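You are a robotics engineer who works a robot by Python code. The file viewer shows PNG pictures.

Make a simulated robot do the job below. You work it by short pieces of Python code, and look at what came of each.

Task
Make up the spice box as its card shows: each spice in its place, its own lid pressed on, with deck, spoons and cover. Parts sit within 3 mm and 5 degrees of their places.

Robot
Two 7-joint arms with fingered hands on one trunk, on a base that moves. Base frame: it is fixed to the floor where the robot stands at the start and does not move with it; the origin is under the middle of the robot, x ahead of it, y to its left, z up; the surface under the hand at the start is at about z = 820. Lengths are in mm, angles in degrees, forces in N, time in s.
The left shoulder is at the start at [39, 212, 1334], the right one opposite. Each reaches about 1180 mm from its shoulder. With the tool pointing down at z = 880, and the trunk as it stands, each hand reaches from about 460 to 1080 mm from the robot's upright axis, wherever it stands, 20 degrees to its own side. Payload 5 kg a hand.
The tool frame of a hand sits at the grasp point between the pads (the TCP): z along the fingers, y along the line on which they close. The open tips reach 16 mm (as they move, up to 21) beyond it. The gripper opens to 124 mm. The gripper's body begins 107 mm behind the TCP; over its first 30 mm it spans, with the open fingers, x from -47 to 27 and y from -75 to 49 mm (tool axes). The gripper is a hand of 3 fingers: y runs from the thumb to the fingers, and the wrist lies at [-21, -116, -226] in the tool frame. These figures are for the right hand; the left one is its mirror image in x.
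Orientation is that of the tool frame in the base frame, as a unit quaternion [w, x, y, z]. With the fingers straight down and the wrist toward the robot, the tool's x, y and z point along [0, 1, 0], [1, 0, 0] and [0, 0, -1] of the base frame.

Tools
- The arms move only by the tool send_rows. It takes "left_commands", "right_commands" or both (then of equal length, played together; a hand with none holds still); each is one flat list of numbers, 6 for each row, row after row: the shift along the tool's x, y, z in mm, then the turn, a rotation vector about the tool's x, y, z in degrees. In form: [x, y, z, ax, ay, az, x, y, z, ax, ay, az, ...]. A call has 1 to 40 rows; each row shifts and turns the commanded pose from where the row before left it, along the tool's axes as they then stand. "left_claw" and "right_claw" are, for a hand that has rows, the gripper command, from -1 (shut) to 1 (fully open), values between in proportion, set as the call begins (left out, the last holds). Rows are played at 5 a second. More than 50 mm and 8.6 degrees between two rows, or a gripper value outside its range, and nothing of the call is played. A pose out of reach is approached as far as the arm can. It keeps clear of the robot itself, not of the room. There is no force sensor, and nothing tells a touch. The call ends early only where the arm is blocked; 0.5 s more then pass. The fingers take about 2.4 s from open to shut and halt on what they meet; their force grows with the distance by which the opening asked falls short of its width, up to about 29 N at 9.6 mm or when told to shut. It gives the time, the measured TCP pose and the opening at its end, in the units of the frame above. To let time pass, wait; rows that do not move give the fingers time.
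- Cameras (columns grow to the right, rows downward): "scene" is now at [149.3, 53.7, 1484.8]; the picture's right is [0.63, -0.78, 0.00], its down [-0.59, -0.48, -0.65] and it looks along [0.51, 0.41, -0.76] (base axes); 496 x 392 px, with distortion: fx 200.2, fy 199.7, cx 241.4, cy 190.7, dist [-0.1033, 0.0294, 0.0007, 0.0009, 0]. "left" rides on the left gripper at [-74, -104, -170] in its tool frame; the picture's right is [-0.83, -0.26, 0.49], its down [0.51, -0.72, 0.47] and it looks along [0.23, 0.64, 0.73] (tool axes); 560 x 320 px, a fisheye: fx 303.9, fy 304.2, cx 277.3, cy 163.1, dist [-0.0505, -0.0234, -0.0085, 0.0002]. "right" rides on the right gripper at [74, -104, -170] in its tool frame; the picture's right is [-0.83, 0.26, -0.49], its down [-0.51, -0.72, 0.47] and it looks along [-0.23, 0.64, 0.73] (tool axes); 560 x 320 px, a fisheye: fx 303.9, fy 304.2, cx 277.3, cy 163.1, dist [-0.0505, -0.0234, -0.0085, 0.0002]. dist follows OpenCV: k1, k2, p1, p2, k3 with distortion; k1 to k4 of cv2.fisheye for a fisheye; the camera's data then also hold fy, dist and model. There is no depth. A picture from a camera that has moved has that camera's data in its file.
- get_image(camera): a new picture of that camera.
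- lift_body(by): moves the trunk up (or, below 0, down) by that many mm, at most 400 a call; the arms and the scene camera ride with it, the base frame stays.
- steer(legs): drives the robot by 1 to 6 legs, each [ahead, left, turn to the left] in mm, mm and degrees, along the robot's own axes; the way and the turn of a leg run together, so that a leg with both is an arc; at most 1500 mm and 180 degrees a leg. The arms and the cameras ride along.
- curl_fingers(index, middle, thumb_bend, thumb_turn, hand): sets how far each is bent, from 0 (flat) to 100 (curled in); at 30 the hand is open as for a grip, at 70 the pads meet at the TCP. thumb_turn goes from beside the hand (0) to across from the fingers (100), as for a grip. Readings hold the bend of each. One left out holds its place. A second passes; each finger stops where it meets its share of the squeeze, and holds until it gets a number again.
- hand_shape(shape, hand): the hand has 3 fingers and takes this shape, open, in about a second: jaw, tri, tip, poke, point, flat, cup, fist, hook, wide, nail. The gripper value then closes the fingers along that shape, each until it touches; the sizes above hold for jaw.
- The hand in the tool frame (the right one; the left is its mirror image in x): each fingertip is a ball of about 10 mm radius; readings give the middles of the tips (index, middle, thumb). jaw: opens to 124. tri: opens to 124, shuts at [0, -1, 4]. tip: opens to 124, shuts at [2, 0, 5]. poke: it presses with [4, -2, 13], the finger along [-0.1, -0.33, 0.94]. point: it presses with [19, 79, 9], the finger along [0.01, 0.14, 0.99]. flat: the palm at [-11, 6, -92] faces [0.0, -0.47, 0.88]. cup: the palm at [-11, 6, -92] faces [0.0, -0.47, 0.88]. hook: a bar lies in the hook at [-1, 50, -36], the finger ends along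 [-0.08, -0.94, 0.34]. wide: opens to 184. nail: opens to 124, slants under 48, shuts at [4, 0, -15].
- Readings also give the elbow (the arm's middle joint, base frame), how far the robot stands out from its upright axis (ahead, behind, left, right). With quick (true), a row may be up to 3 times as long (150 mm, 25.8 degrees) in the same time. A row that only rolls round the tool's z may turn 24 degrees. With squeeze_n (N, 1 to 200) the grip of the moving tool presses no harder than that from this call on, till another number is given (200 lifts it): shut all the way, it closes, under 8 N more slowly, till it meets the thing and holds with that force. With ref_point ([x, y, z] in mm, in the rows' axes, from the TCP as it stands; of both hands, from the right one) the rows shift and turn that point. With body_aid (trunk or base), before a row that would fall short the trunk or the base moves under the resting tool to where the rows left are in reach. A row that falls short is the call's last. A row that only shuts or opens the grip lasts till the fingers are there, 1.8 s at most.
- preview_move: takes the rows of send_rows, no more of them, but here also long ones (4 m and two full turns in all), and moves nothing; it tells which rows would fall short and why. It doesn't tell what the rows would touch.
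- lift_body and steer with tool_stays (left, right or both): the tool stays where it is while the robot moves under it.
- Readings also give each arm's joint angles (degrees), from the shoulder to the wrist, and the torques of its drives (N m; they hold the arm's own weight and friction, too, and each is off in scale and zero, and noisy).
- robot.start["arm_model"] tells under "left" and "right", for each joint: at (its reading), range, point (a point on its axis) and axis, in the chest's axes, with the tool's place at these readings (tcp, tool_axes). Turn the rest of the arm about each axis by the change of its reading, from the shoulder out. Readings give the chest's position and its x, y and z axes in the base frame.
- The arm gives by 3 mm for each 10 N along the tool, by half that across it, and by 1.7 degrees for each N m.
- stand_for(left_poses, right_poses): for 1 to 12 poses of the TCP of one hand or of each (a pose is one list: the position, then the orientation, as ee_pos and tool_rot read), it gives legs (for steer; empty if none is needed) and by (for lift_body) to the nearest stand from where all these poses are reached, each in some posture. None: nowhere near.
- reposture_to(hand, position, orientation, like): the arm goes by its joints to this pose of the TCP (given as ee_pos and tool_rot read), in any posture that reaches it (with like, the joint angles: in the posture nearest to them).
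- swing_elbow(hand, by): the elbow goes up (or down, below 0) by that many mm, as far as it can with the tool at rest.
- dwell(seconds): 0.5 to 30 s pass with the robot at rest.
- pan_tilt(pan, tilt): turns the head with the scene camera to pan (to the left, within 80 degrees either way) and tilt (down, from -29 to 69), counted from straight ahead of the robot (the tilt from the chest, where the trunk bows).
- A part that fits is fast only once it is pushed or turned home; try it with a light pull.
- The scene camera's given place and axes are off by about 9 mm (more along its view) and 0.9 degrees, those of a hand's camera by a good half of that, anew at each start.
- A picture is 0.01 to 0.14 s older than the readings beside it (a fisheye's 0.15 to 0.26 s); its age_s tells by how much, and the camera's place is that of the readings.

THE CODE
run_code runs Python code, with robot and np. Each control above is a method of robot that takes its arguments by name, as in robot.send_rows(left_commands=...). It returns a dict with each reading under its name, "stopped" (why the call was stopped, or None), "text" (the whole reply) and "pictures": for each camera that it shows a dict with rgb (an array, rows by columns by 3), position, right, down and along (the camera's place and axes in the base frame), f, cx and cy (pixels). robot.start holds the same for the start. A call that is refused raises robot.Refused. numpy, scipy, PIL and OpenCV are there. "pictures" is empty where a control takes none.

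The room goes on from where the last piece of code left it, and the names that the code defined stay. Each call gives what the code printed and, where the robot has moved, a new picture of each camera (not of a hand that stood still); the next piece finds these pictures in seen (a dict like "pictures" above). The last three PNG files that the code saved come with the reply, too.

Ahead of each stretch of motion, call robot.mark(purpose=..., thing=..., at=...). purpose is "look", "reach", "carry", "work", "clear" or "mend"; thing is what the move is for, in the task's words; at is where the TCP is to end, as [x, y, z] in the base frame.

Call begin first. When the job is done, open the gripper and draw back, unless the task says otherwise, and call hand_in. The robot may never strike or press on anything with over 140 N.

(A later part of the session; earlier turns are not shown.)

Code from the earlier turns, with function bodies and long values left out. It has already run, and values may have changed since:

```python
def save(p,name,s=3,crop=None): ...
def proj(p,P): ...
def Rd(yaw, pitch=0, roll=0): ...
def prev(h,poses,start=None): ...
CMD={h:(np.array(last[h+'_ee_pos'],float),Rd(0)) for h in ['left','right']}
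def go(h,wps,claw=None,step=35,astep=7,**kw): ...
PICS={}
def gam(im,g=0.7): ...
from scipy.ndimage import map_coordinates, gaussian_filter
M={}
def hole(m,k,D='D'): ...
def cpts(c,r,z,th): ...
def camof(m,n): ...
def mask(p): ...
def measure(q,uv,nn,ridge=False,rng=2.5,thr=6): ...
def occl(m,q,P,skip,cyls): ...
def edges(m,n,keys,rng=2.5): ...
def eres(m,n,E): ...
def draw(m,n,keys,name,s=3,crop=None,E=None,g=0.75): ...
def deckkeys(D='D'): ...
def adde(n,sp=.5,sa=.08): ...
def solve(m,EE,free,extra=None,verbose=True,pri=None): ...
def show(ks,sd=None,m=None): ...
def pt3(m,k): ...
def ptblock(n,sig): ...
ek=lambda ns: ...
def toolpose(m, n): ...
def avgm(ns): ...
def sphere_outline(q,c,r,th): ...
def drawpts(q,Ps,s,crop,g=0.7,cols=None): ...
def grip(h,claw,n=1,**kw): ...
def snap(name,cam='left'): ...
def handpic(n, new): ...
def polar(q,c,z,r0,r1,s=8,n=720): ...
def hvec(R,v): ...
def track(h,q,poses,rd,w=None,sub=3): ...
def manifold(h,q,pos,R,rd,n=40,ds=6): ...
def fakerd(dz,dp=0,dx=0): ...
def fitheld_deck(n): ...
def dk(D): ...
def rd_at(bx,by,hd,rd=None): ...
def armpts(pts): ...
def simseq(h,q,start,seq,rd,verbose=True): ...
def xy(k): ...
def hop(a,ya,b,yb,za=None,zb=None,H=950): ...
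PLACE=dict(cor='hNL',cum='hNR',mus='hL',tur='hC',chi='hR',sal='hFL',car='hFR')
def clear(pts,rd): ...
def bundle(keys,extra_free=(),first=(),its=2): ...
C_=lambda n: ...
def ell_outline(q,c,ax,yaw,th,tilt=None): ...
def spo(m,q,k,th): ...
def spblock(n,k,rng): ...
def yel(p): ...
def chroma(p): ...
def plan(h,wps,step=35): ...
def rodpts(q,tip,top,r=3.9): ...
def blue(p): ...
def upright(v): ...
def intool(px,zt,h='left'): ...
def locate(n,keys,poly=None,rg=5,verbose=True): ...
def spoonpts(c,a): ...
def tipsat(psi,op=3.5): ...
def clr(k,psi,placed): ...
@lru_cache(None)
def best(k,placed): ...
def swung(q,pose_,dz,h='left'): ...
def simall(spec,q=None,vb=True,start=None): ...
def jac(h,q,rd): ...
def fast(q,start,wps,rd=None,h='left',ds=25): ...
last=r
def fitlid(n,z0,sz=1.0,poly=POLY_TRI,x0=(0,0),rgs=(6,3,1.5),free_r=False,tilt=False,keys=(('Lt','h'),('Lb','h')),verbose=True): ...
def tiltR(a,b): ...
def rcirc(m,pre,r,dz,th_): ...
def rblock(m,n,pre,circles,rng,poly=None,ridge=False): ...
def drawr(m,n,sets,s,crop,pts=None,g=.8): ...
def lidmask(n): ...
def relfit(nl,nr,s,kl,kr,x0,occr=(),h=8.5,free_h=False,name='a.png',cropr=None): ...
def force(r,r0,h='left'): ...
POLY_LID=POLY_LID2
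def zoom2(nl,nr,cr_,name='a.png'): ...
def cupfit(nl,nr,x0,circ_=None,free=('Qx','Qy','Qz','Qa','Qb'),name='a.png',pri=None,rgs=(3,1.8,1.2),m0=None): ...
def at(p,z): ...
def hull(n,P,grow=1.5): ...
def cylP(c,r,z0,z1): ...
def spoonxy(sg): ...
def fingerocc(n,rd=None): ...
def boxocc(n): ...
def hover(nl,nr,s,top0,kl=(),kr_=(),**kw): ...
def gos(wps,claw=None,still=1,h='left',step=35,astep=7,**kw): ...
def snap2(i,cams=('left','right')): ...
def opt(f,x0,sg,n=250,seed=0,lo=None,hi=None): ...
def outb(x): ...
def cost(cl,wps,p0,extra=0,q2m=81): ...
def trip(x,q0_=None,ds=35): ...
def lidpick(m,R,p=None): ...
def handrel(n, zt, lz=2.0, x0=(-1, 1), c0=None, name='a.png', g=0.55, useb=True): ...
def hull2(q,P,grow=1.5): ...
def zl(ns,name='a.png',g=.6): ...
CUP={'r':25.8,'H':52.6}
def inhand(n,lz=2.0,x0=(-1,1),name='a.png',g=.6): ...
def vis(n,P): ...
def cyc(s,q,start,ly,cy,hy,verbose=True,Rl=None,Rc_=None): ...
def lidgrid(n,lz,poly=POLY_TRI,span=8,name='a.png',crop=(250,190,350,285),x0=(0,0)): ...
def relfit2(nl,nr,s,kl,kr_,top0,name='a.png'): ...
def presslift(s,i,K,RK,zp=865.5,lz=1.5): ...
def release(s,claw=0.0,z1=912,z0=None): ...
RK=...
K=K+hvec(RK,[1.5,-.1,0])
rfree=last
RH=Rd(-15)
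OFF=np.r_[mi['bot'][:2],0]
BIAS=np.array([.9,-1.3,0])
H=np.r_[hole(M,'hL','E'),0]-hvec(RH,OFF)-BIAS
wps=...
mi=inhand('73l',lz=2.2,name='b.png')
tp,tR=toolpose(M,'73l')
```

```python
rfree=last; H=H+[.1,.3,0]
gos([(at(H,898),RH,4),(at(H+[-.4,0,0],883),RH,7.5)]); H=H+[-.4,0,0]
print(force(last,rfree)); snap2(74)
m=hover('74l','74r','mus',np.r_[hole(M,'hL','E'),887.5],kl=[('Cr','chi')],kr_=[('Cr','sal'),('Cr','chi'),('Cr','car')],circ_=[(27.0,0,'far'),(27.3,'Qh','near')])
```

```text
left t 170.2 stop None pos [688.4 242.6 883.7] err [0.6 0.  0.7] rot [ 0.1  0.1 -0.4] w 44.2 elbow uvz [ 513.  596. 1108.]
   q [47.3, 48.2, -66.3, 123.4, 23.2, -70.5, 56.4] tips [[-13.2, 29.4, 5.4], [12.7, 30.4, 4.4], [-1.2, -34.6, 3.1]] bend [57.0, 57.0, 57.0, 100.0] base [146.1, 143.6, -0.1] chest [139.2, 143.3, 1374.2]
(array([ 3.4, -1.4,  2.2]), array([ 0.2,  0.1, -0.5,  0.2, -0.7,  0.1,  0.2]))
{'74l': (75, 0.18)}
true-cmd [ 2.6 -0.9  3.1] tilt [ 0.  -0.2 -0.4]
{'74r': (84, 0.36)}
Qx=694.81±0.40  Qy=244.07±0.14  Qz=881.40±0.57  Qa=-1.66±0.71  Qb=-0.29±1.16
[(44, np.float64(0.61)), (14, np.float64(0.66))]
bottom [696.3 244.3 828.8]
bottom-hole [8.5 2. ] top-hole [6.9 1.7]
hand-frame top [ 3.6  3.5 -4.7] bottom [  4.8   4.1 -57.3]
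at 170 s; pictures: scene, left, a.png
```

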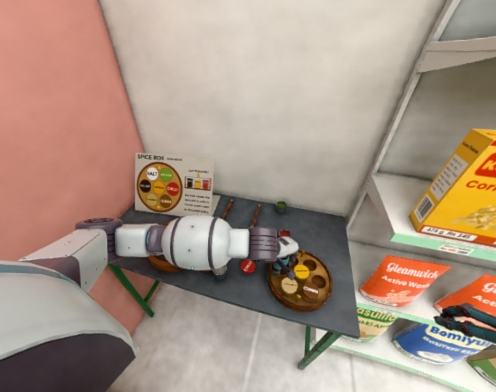

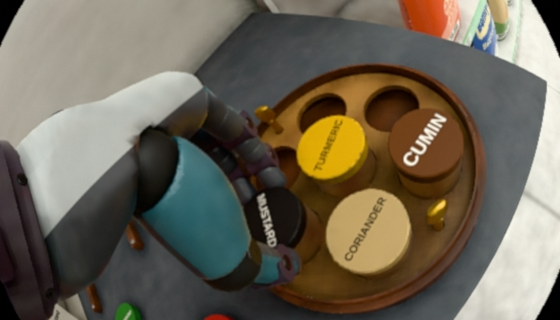

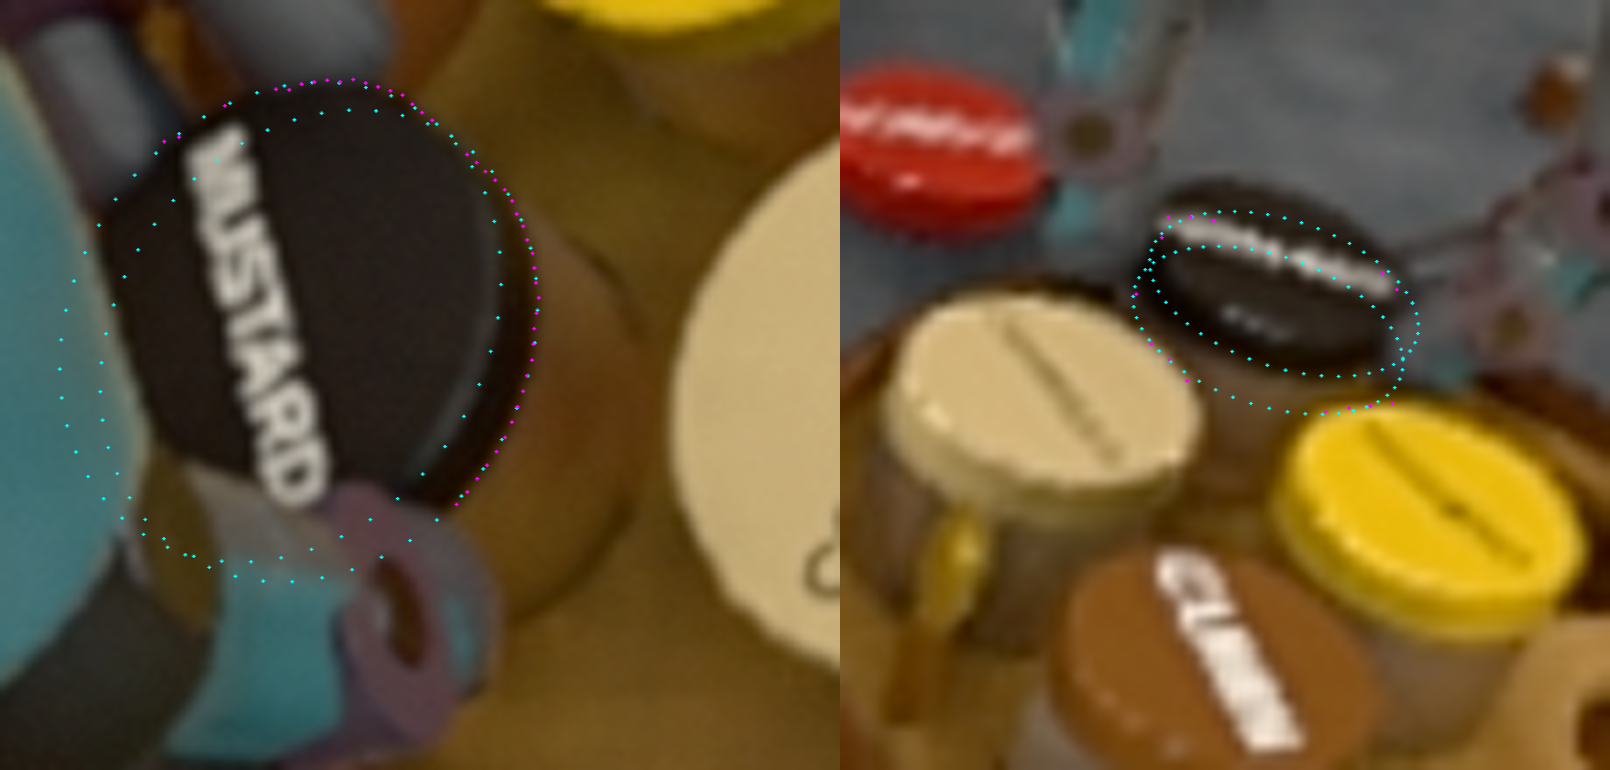

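```python
q0=np.array(last['left_joint angles']); L,C,Hh=xy('Lchi'),xy('Cchi'),hole(M,'hR','E')
for ly,cy,hy in ((0,10,21),(-10,0,21),(10,21,21),(0,10,18)):
    legs=[[(at(H,912),RH),(at(H+[-5,30,0],920),RH),(at(L,905),Rd(ly)),(at(L,837),Rd(ly))],[(at(L,897),Rd(ly)),(at(C,900),Rd(cy)),(at(C,876),Rd(cy))],
      [(at(C,915),Rd(cy)),((858,200,926),Rd(cy)),((825,135,926),Rd((cy+hy)/2)),(at(Hh+[30,0],926),Rd(hy)),(at(Hh,920),Rd(hy)),(at(Hh,884),Rd(hy))]]
    q,start=q0,CMD['left']
    for w in legs:
        q,cl,mk=fast(q,start,w); start=w[-1]; print(ly,cy,hy,q.round(),cl,mk[-1])
```

```text
0 10 21 [ 38.  59. -64. 124.  16. -66.  70.] {'jl': 14, 'q2': 61, 'lsh': 160, 'rsh': 333, 'wall': 178, 'tab': 135, 'body': 209} [ 454.  677. 1151.]
0 10 21 [ 53.  38. -62. 101.  22. -77.  66.] {'jl': 14, 'q2': 61, 'lsh': 156, 'rsh': 269, 'wall': 179, 'tab': 112, 'body': 209} [ 570.  521. 1105.]
0 10 21 [  50.   22.  -69.  111.    9. -105.   88.] {'jl': 6, 'q2': 38, 'lsh': 214, 'rsh': 124, 'wall': 338, 'tab': 68, 'body': 144} [ 564.  393. 1038.]
-10 0 21 [ 39.  62. -64. 123.  20. -58.  60.] {'jl': 14, 'q2': 64, 'lsh': 164, 'rsh': 333, 'wall': 167, 'tab': 135, 'body': 209} [ 452.  687. 1167.]
-10 0 21 [ 54.  40. -63. 101.  26. -70.  58.] {'jl': 15, 'q2': 64, 'lsh': 160, 'rsh': 289, 'wall': 168, 'tab': 112, 'body': 216} [ 569.  537. 1117.]
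-10 0 21 [  50.   22.  -69.  111.    9. -105.   88.] {'jl': 6, 'q2': 40, 'lsh': 213, 'rsh': 133, 'wall': 322, 'tab': 68, 'body': 144} [ 565.  393. 1038.]
10 21 21 [ 37.  57. -63. 125.  13. -75.  78.] {'jl': 13, 'q2': 58, 'lsh': 157, 'rsh': 333, 'wall': 192, 'tab': 132, 'body': 209} [ 457.  663. 1133.]
10 21 21 [ 53.  35. -61. 101.  18. -85.  75.] {'jl': 14, 'q2': 58, 'lsh': 153, 'rsh': 247, 'wall': 193, 'tab': 112, 'body': 199} [ 573.  501. 1094.]
10 21 21 [  50.   22.  -70.  111.    9. -105.   88.] {'jl': 6, 'q2': 35, 'lsh': 214, 'rsh': 114, 'wall': 359, 'tab': 69, 'body': 144} [ 565.  393. 1039.]
0 10 18 [ 38.  59. -64. 124.  16. -66.  70.] {'jl': 14, 'q2': 61, 'lsh': 160, 'rsh': 333, 'wall': 178, 'tab': 135, 'body': 209} [ 454.  677. 1151.]
0 10 18 [ 53.  38. -62. 101.  22. -77.  66.] {'jl': 14, 'q2': 61, 'lsh': 156, 'rsh': 269, 'wall': 179, 'tab': 112, 'body': 209} [ 570.  521. 1105.]
0 10 18 [  50.   23.  -70.  112.    9. -103.   85.] {'jl': 8, 'q2': 38, 'lsh': 214, 'rsh': 127, 'wall': 338, 'tab': 71, 'body': 147} [ 565.  399. 1041.]
at 170 s; pictures: none, as the robot has not moved
```

```python
release('mus')
RL=Rd(0); PL=np.r_[xy('Lchi'),0]-hvec(RL,[-.5,.5,0])-np.array([1.,-1,0])
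robot.mark(purpose='reach',thing='chilli lid',at=list(at(PL,837)))
wps=[(at(H+[-5,25,0],919),Rd(-12),26),(at(PL+[4,-20,0],910),RL,35),(at(PL,898),RL,22),(at(PL,885),RL,13)]
gos(wps,claw=.18,still=2); snap2(75)
m=lidgrid('75l',838.2-last['left_ee_pos'][2]-1.3); save(gam(PICS['75r']['rgb'],.75),'b.png',5,crop=(100,10,300,150))
```

```text
left t 172.6 stop None pos [687.2 243.2 911. ] err [-0.6  0.6 -1. ] rot [ 0.1  0.1 -0.4] w 61.4 elbow uvz [ 524.  601. 1114.]
   q [48.7, 48.5, -65.0, 125.5, 25.4, -73.3, 56.0] tips [[-13.0, 41.4, 4.3], [11.8, 41.1, 4.1], [-0.4, -42.0, 3.2]] bend [50.0, 50.0, 50.0, 100.0] base [146.1, 143.7, -0.1] chest [139.7, 143.4, 1374.1]
left t 174.6 stop None pos [660.9 366.3 884.6] err [ 0.1  0.5 -0.4] rot [-0.2 -0.1  0. ] w 70.0 elbow uvz [ 457.  680. 1159.]
   q [40.6, 61.3, -61.7, 128.4, 20.4, -70.0, 69.0] tips [[-13.3, 46.0, 5.3], [12.3, 45.6, 3.9], [0.2, -46.7, 3.6]] bend [47.0, 47.0, 49.0, 100.0] base [146.1, 143.7, -0.1] chest [141.2, 143.5, 1375.1]
Qx=0.46±0.10  Qy=0.12±0.10
70 0.42
at 175 s; pictures: scene, left, a.png, b.png
```

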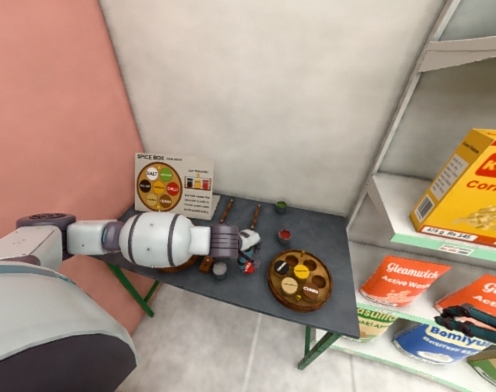

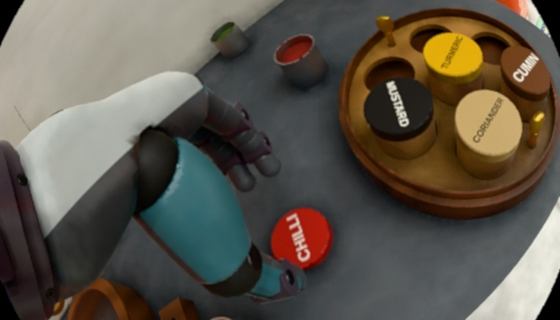

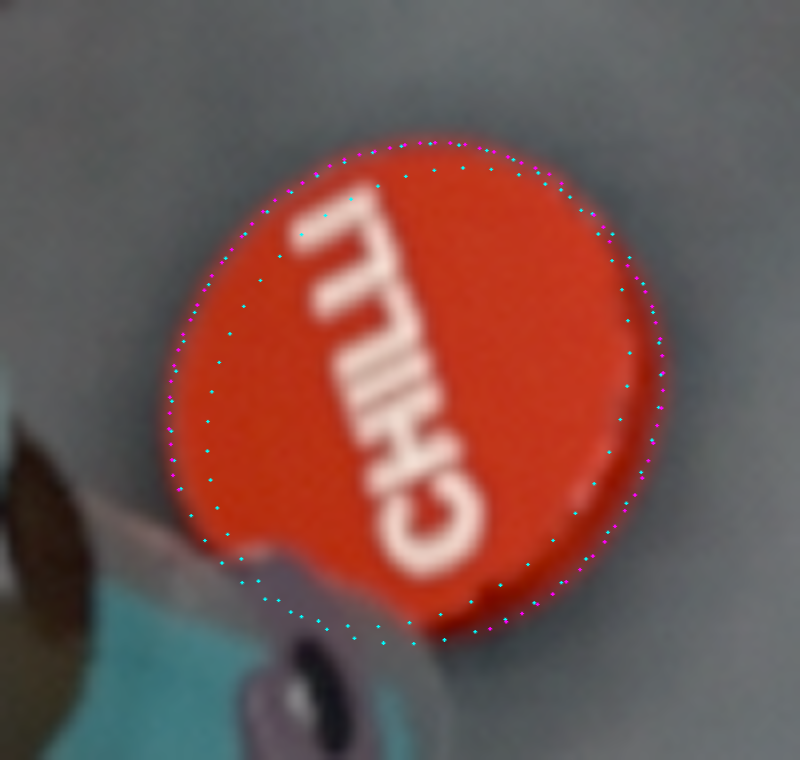

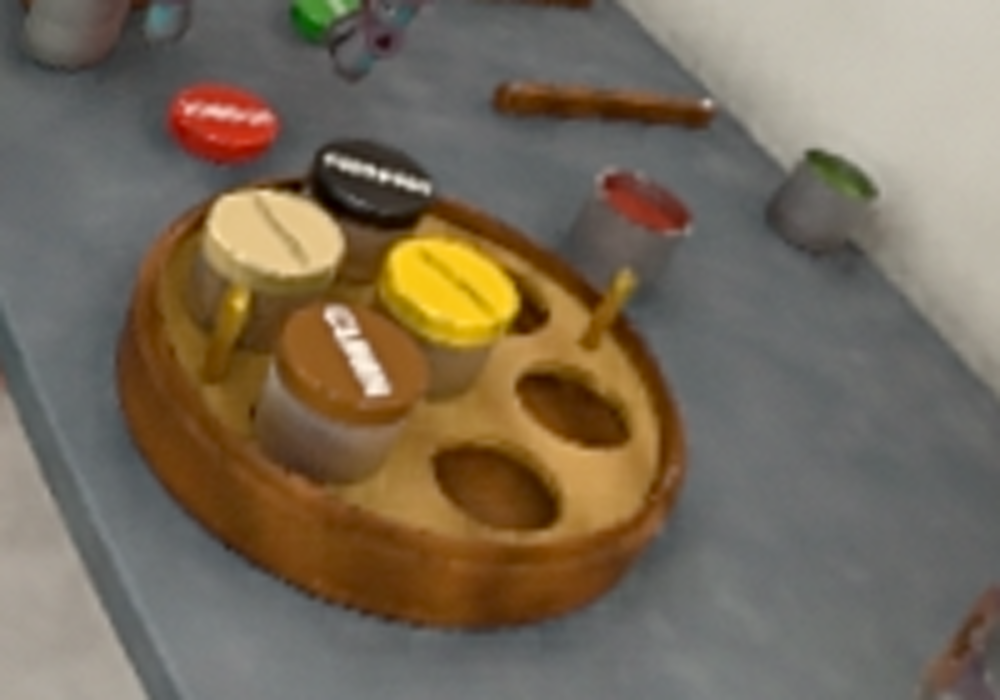

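```python
PL=PL+hvec(RL,[.3,-.3,0])
go('left',[(at(PL,850),RL,18),(at(PL,837),RL,7)])
r=grip('left',-1,2,squeeze_n=25)
snap2(76,('left',))
m=lidgrid('76l',1.2,poly=POLY_LID,span=5,crop=(230,170,340,275))
ok=40<last['left_gripper_width']<49
if ok:
    RK=Rd(10); OFF=np.array([m['Qx']-.4,m['Qy']+.2,0])
    K=np.r_[xy('Cchi'),0]-hvec(RK,OFF)-np.array([.6,-.8,0])
    robot.mark(purpose='carry',thing='chilli lid',at=list(at(K,877)))
    wps=[(at(PL,858),RL,14),(at(PL+[25,-8,0],890),RL,25),(at(PL+[80,-30,0],903),Rd(4),35),(at(K+[-24,10,0],904),RK,35),(at(K,897),RK,15),(at(K,888),RK,5)]
    gos(wps,still=3); snap2(77)
    o=handrel('77l',last['left_ee_pos'][2]+1,lz=1.5,x0=(m['Qx'],m['Qy']),name='b.png')
    m=relfit2('77l','77r','chi',[],[('Cr','sal'),('Cr','car')],np.r_[xy('Cchi'),890],name='c.png')
```

```text
left t 175.9 stop None pos [660.7 364.8 835.9] err [-0.4 -0.7 -1.1] rot [-0.2  0.1  0. ] w 70.0 elbow uvz [ 451.  671. 1138.]
   q [37.4, 59.3, -62.7, 124.3, 16.0, -66.6, 69.6] tips [[-13.3, 46.0, 5.3], [12.3, 45.6, 3.9], [0.2, -46.7, 3.6]] bend [47.0, 47.0, 49.0, 100.0] base [146.1, 143.7, -0.1] chest [141.3, 143.6, 1375.1]
left t 177.6 stop None pos [660.8 364.7 836.4] err [-0.3 -0.8 -0.6] rot [-0.2 -0.1  0. ] w 46.4 elbow uvz [ 451.  671. 1138.]
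   q [37.5, 59.3, -62.7, 124.3, 16.0, -66.6, 69.6] tips [[-13.0, 31.7, 4.2], [13.1, 32.6, 4.2], [-0.5, -33.8, 3.1]] bend [56.0, 56.0, 54.0, 100.0] base [146.1, 143.7, -0.1] chest [141.3, 143.6, 1375.1]
Qx=-0.15±0.13  Qy=1.87±0.10
39 0.53
left t 180.9 stop None pos [852.8 282.3 888.9] err [-0.1 -0.5  0.9] rot [ 0.2 -0.1 -0. ] w 44.3 elbow uvz [ 568.  520. 1103.]
   q [54.0, 37.9, -61.5, 102.2, 22.2, -78.3, 66.4] tips [[-12.2, 31.7, 5.3], [11.3, 32.4, 4.0], [-0.5, -33.8, 3.1]] bend [56.0, 56.0, 56.0, 100.0] base [146.1, 143.6, -0.1] chest [141.0, 143.4, 1375.3]
Qx=-0.58±0.13  Qy=1.84±0.09
rim 11 cup-lid (hand frame) [-0.5 -0.8] sd [0.3 0.2]
foot 16 cup-lid (hand frame) [-1.7 -0.7] sd [0.2 0.2]
{'77l': (25, 0.34)}
true-cmd [ 1.2  0.2 -2.1] tilt [ 0.2 -0.1 -0.1]
{'77r': (67, 0.3)}
Qx=853.07±0.41  Qy=284.53±0.27  Qz=887.65±0.65  Qa=0.01±0.63  Qb=-0.72±0.77
cup-lid base [-0.5 -0.6  0. ] hand [-0.6 -0.5  0. ] [np.float64(0.52), np.float64(0.63)] lid in hand [-0.7  1.8  1.8]
at 181 s; pictures: scene, left, a.png, b.png, c.png
```

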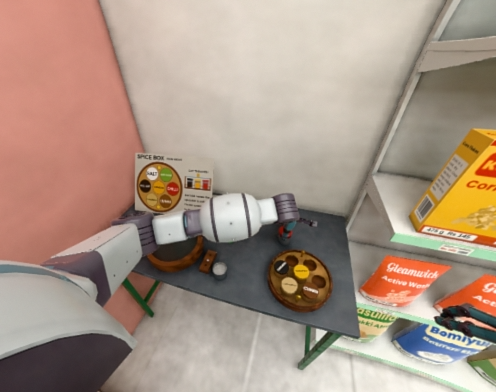

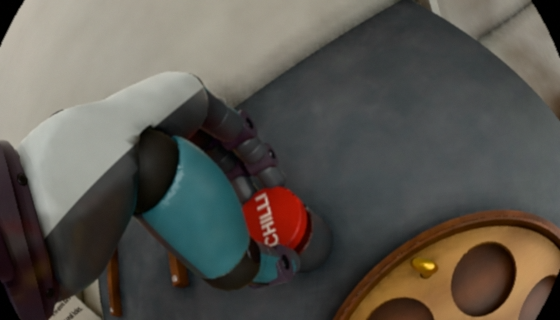

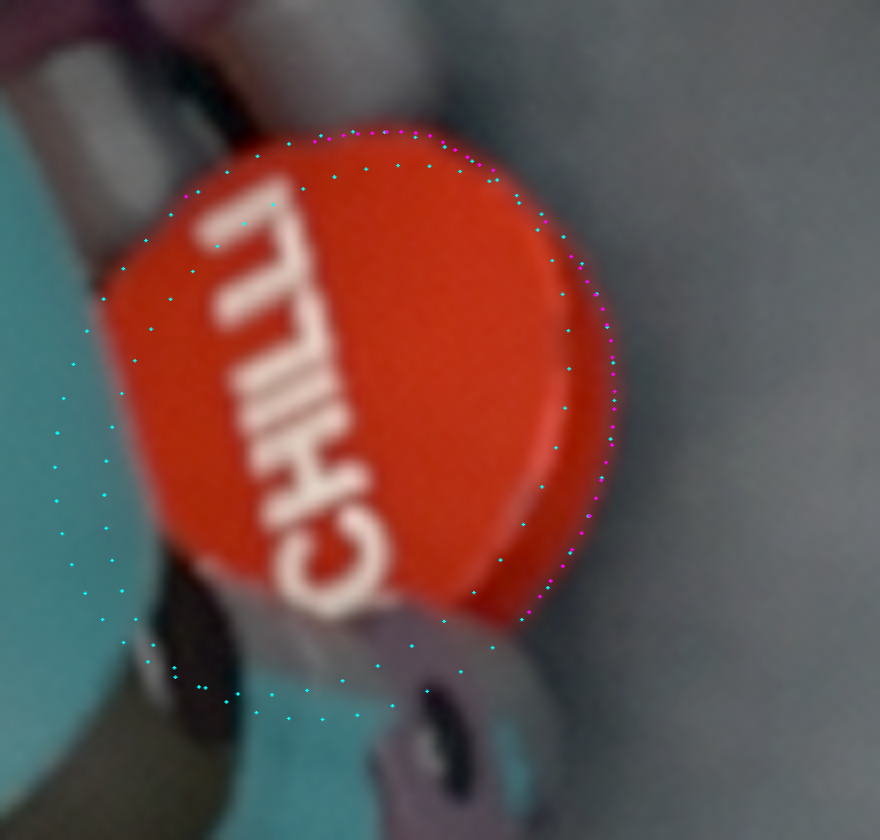

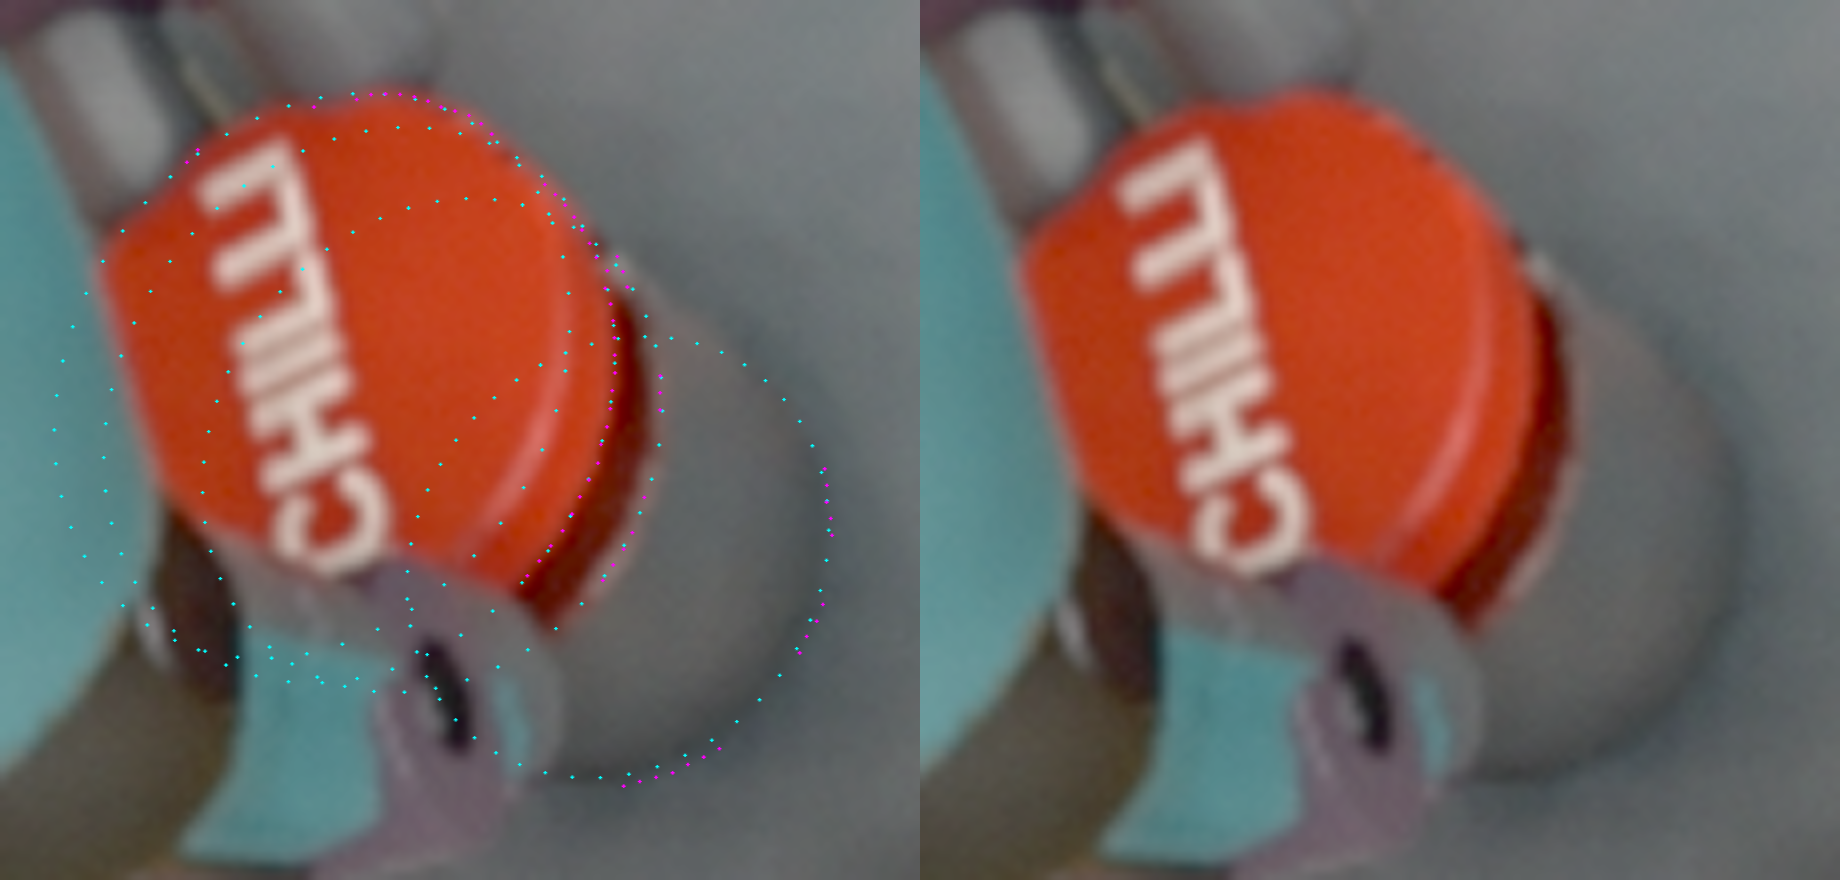

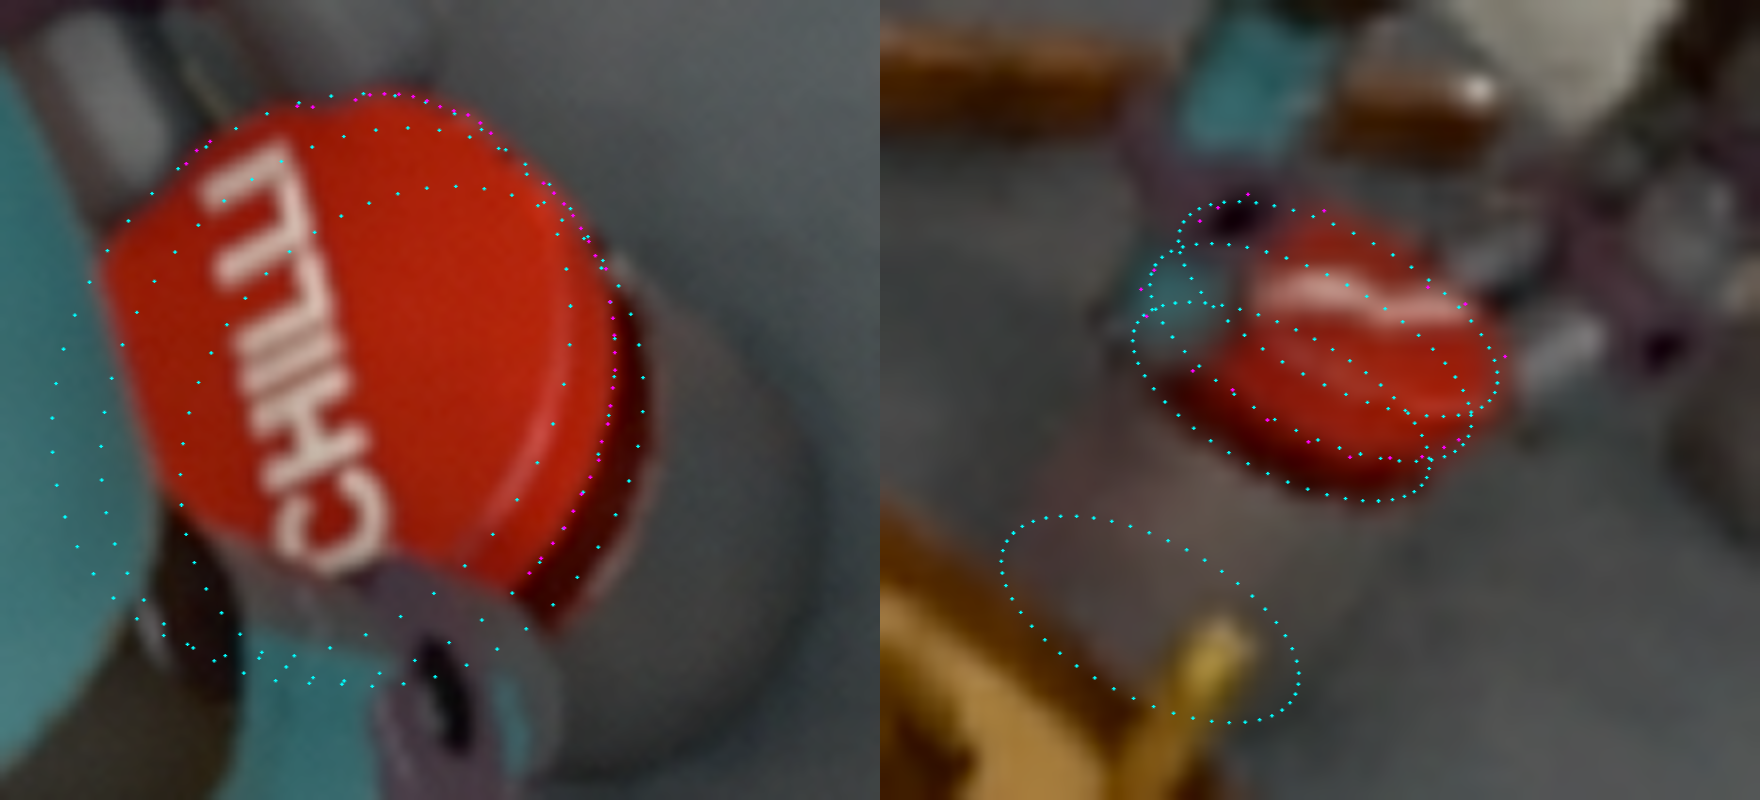

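```python
K=K+hvec(RK,[-.7,-.7,0]); rfree=last
robot.mark(purpose='work',thing='chilli lid',at=list(at(K,877)))
go('left',[(at(K,884),RK,4),(at(K,874.5),RK,5)])
print(force(last,rfree))
if last['left_ee_pos'][2]<879:
    mi=presslift('chi',78,K,RK,zp=865,lz=1.8); zoom2('78l','78r',(190,15),'b.png')
```

```text
left t 182.1 stop None pos [852.2 282.3 877.5] err [-0.1  0.4  3. ] rot [ 0.1 -0.4 -0. ] w 44.3 elbow uvz [ 568.  518. 1097.]
   q [53.2, 37.5, -61.7, 101.4, 21.4, -77.4, 66.6] tips [[-12.4, 30.2, 4.8], [13.6, 32.5, 4.9], [-0.5, -33.8, 3.1]] bend [56.0, 56.0, 56.0, 100.0] base [146.0, 143.7, -0.1] chest [138.3, 142.9, 1374.2]
(array([1.3, 0.2, 3.2]), array([-0.1, -0. ,  0.2, -0. ,  0. , -0. ,  0.1]))
left t 183.0 stop None pos [852.2 281.8 874.8] err [-0.1 -0.1  9.8] rot [-0.1 -0.5 -0.2] w 44.9 elbow uvz [ 567.  515. 1093.]
   q [52.9, 37.3, -61.6, 101.0, 21.0, -76.9, 66.6] tips [[-12.4, 30.2, 4.8], [12.9, 32.6, 2.6], [1.2, -33.8, 3.3]] bend [57.0, 57.0, 56.0, 100.0] base [146.1, 143.7, -0.1] chest [136.8, 143.7, 1372.9]
(array([-0. ,  1.5, 17.7]), array([ 0.9,  0.1, -1.2, -0.1,  0.2, -0.2,  0.1]))
left t 184.9 stop None pos [852.6 283.2 890.1] err [ 0.3  1.3 -2.9] rot [-0.2 -0.1 -0. ] w 44.1 elbow uvz [ 566.  521. 1100.]
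   q [53.5, 37.9, -60.5, 102.7, 22.4, -78.6, 66.0] tips [[-12.4, 30.2, 4.8], [12.8, 32.5, 4.0], [-0.5, -34.3, 3.0]] bend [57.0, 56.0, 57.0, 100.0] base [146.1, 143.7, -0.1] chest [139.3, 144.5, 1372.9]
Qx=-0.30±0.14  Qy=2.48±0.10  Qa=0.54±0.42  Qb=0.15±0.39
bottom [ -0.8   2.3 -50.8] 55
at 185 s; pictures: scene, left, a.png, b.png
```

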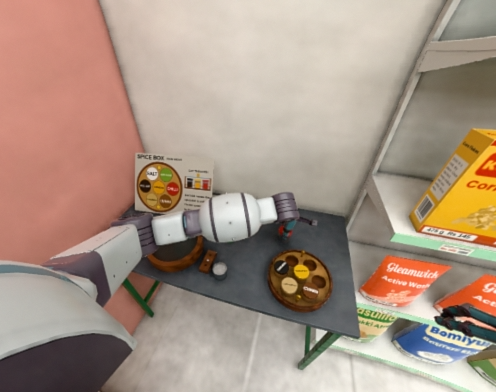

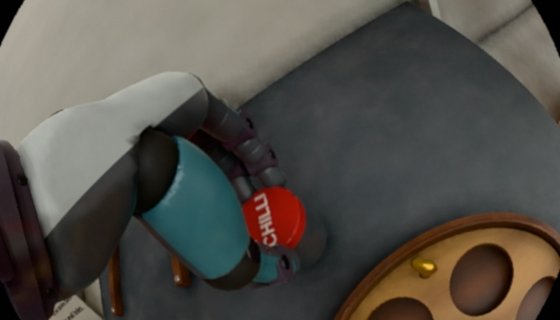

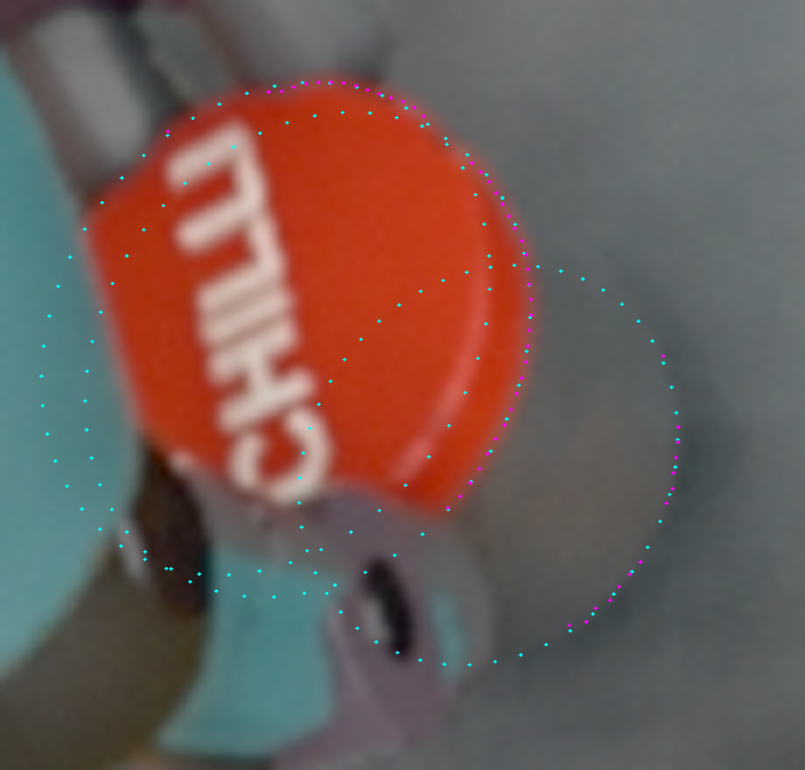

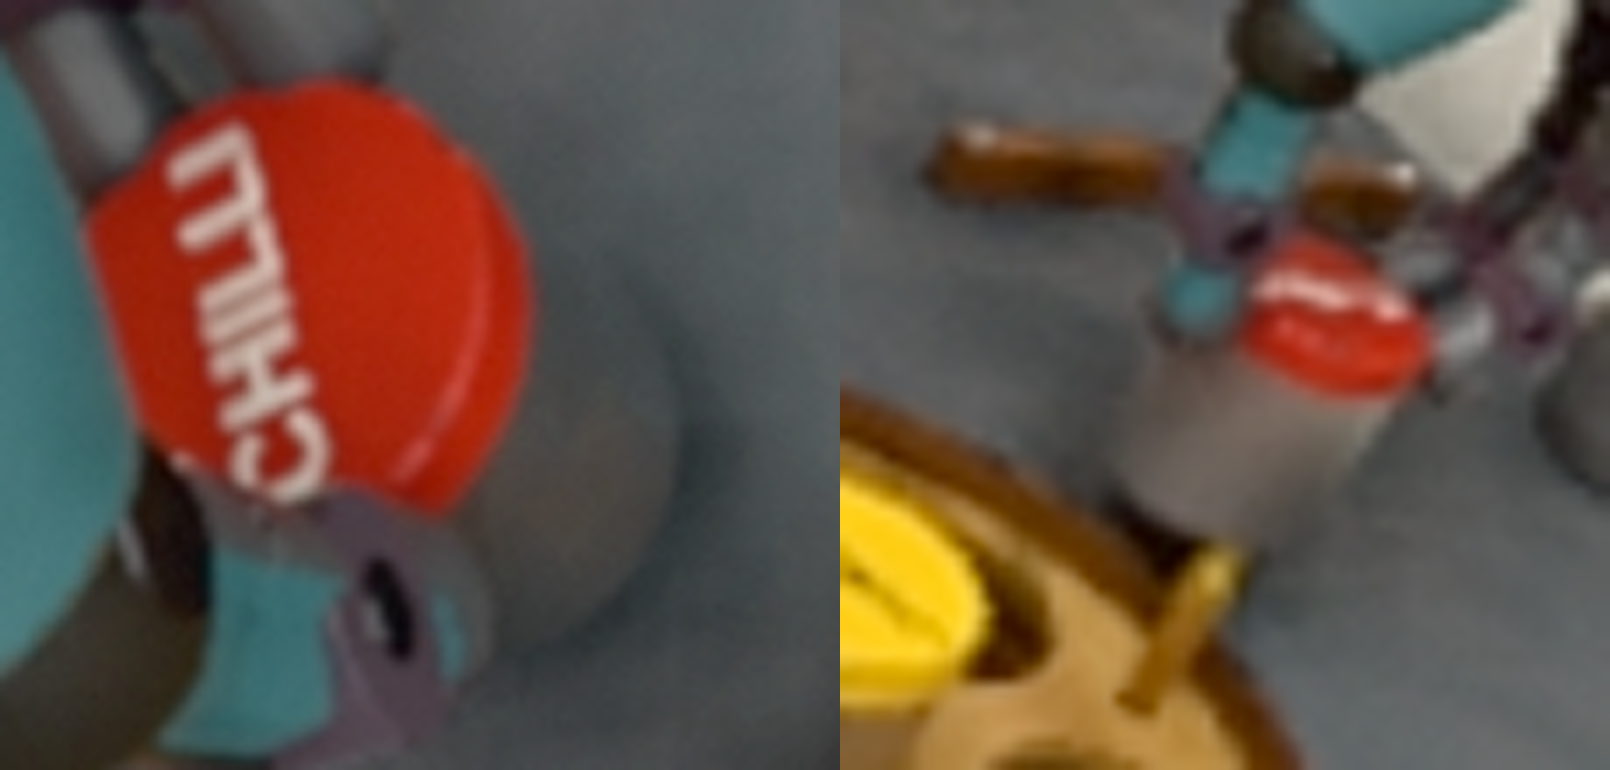

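```python
RH=Rd(21); OFF=np.r_[mi['bot'][:2],0]; BIAS=np.array([1.2,-.8,0])
H=np.r_[hole(M,'hR','E'),0]-hvec(RH,OFF)-BIAS
wps=[(at(K+[2,-12,0],916),RK,20),(at(K+[6,-42,0],927),RK,30),((855,190,927),Rd(12),35),((824,135,927),Rd(15),35),((780,108,927),Rd(18),35),(at(H+[18,0,0],926),RH,30),(at(H,919),RH,16),(at(H,906),RH,7)]
print(fast(last['left_joint angles'],CMD['left'],wps+[(at(H,884),RH)])[:2]); print(prev('left',[w[:2] for w in wps])['text'].split('\n')[0])
robot.mark(purpose='carry',thing='chilli cup',at=list(at(H,884)))
gos(wps,still=3); snap2(79)
m=hover('79l','79r','chi',np.r_[hole(M,'hR','E'),908.5],kl=[],kr_=[('Cr','sal'),('Cr','car')])
mi=inhand('79l',lz=2.2,name='b.png'); tp,tR=toolpose(M,'79l'); print('mono bottom-hole',(tp+hvec(tR,mi['bot']))-np.r_[hole(M,'hR','E'),M['Ez']])
```

```text
(array([  49.7,   21.3,  -69. ,  111.3,    8.3, -104.9,   87.1]), {'jl': 6, 'q2': 37, 'lsh': 214, 'rsh': 122, 'wall': 340, 'tab': 66, 'body': 143})
every row is in reach
left t 189.4 stop None pos [714.3 103.5 905.2] err [-0.1 -0.2 -0.8] rot [ 0.3 -0.  -0.1] w 44.1 elbow uvz [ 567.  388. 1037.]
   q [50.7, 21.1, -68.3, 112.7, 9.3, -106.9, 86.4] tips [[-12.4, 30.2, 4.8], [12.8, 32.5, 4.0], [-0.5, -34.3, 3.0]] bend [57.0, 56.0, 57.0, 100.0] base [146.1, 143.7, -0.1] chest [138.9, 144.5, 1373.2]
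{}
true-cmd [ 1.3  0.7 -0.7] tilt [ 0.2  0.  -0.2]
{'79r': (12, 0.58)}
Qx=715.79±0.28  Qy=108.05±0.23  Qz=904.48±0.46  Qa=1.25±0.33  Qb=0.89±0.22
[(65, np.float64(0.45)), (40, np.float64(0.6))]
bottom [714.6 107.2 851.9]
bottom-hole [0.6 2.4] top-hole [1.8 3.2]
hand-frame top [ 1.4  3.4 -0.8] bottom [ -0.    2.9 -53.4]
Qx=-0.43±0.14  Qy=2.73±0.09  Qa=0.92±0.29  Qb=0.51±0.21
bottom [ -1.3   2.3 -50.4] 69
mono bottom-hole [-0.3  1.4  4.4]
at 189 s; pictures: scene, left, a.png, b.png
```

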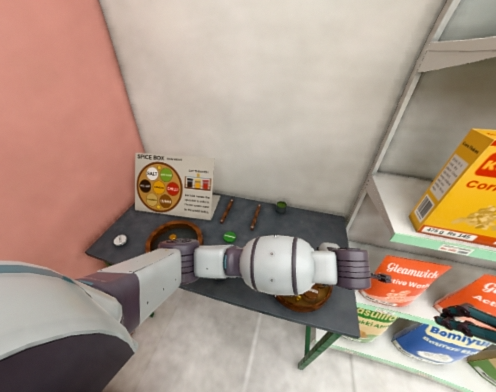

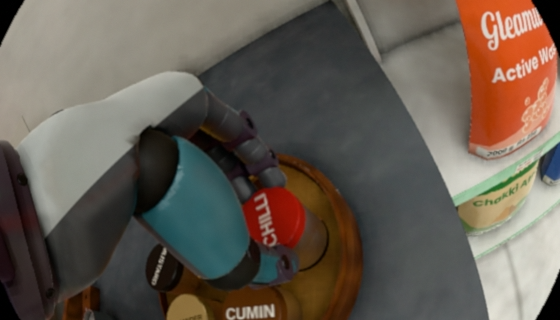

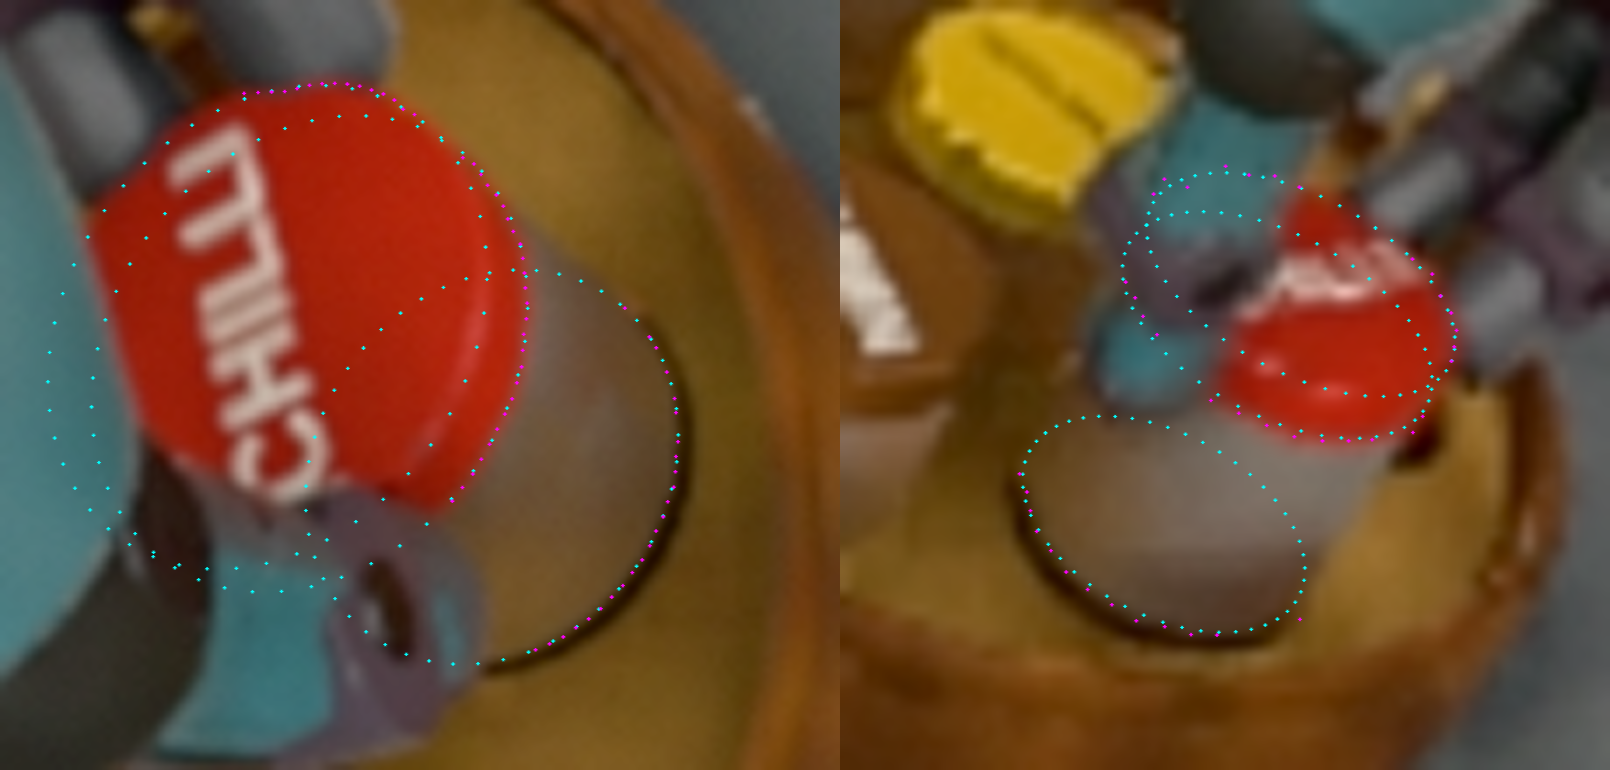

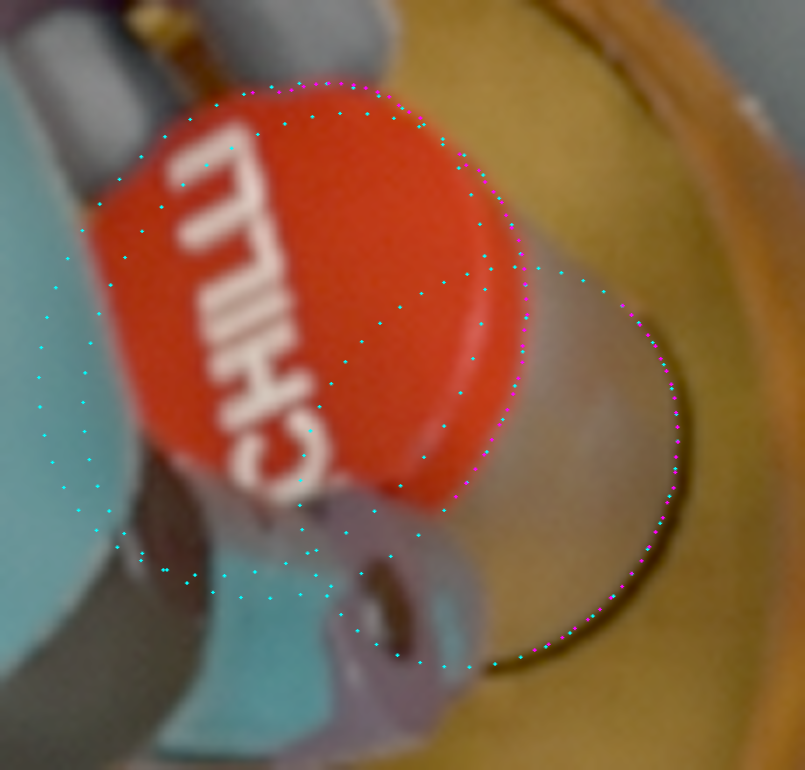

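```python
def crescent(n,bot0,zb,s):
    q=C_(n); hc=hole(M,PLACE[s],'E'); img=q['rgb'].astype(np.float32).mean(-1); t_=np.linspace(0,2*np.pi,120,endpoint=False)
    P=cpts(bot0[:2],CUP['r'],zb,t_); No=cpts(bot0[:2],CUP['r']+1,zb,t_)-P; v=q['position']-P; face=(v*No).sum(1)/np.linalg.norm(v,axis=1)
    uv=proj(q,P); tg=proj(q,cpts(bot0[:2],CUP['r'],zb,t_+.01))-uv; nn=np.stack([tg[:,1],-tg[:,0]],-1); nn/=np.linalg.norm(nn,axis=1,keepdims=True); nn*=np.sign(((proj(q,P+No)-uv)*nn).sum(1))[:,None]
    mk=mask({**q,'occ':[]}); out=[]
    for i in np.where(face>.1)[0]:
        if not mk[int(uv[i,1]),int(uv[i,0])]: continue
        tt=np.arange(-4,9,.25); pr=map_coordinates(img,[uv[i,1]+tt*nn[i,1],uv[i,0]+tt*nn[i,0]],order=3)
        j=pr.argmin()
        if j<4 or j>len(tt)-8: continue
        a,b=pr[max(0,j-14):j].max(),pr[j:j+16].max()
        if min(a,b)-pr[j]<10: continue
        li=j
        while li>0 and pr[li]<(a+pr[j])/2: li-=1
        ri=j
        while ri<len(tt)-1 and pr[ri]<(b+pr[j])/2: ri+=1
        ti=np.interp((a+pr[j])/2,[pr[li+1],pr[li]],[tt[li+1],tt[li]]); to=np.interp((b+pr[j])/2,[pr[ri-1],pr[ri]],[tt[ri-1],tt[ri]])
        # linearised: gap in px as a function of hole-minus-cup (dx,dy,dz)
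        J=np.array([(proj(q,P[i:i+1]+d)[0]-uv[i])@nn[i] for d in (np.eye(3)[0],np.eye(3)[1],np.eye(3)[2],No[i])])
        out.append((np.degrees(t_[i]),to-ti,*J))
    return np.array(out)
def gapfit(nl,nr,bot,s,zg,sz=1.2):
    A=[crescent(n,bot,bot[2],s) for n in (nl,nr) if n]; print([len(a) for a in A]); A=np.vstack([a for a in A if len(a)])
    y=A[:,1]-A[:,5]*(M['Dh']-CUP['r']); X=A[:,2:5]; w=np.ones(len(y))
    for _ in range(6):
        Hh=X.T@(X*w[:,None])/.4**2+np.diag([.01,.01,1/sz**2]); g=X.T@(w*y)/.4**2+np.array([0,0,-zg/sz**2]); x=np.linalg.solve(Hh,g); w=1/(1+((X@x-y)/.5)**2)
    print('cup-hole',(-x).round(2),'sd',np.sqrt(np.diag(np.linalg.inv(Hh))).round(2),'res',np.std(X@x-y).round(2)); return -x
gapfit('48l','48r',np.array([635.8,197.1,855.1]),'cor',4.6); gapfit('58l','58r',np.array([648.4,128.2,856.9]),'cum',6.4)
gapfit('79l','79r',m['bot'],'chi',4.5);
```

```text
[36, 46]
cup-hole [0.6 0.3 5.3] sd [0.1 0.1 0.2] res 0.56
[36, 51]
cup-hole [-0.4  0.6  7.4] sd [0.1 0.1 0.3] res 0.29
[36, 49]
cup-hole [-0.2 -0.3  5.1] sd [0.2 0.1 0.3] res 0.4
at 189 s; pictures: none, as the robot has not moved
```

```python
rfree=last
gos([(at(H,898),RH,4),(at(H+[-.3,-.2,0],882.5),RH,8)]); H=H+[-.3,-.2,0]
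print(force(last,rfree)); snap2(80); zoom2('80l','80r',(160,70))
```

```text
left t 190.7 stop None pos [713.4 103.5 884.7] err [-0.7  0.   2.2] rot [ 0.4 -0.2 -0.2] w 44.2 elbow uvz [ 559.  390. 1030.]
   q [49.8, 21.4, -69.5, 111.2, 8.3, -104.7, 87.3] tips [[-12.4, 30.2, 4.8], [12.8, 32.5, 4.0], [1.1, -34.4, 2.2]] bend [57.0, 56.0, 57.0, 100.0] base [146.1, 143.7, -0.1] chest [137.9, 143.6, 1375.4]
(array([1.4, 0.6, 5.8]), array([-0.5, -0.1,  0.6,  0.1, -0.5, -0.1,  0.1]))
at 191 s; pictures: scene, left, a.png
```

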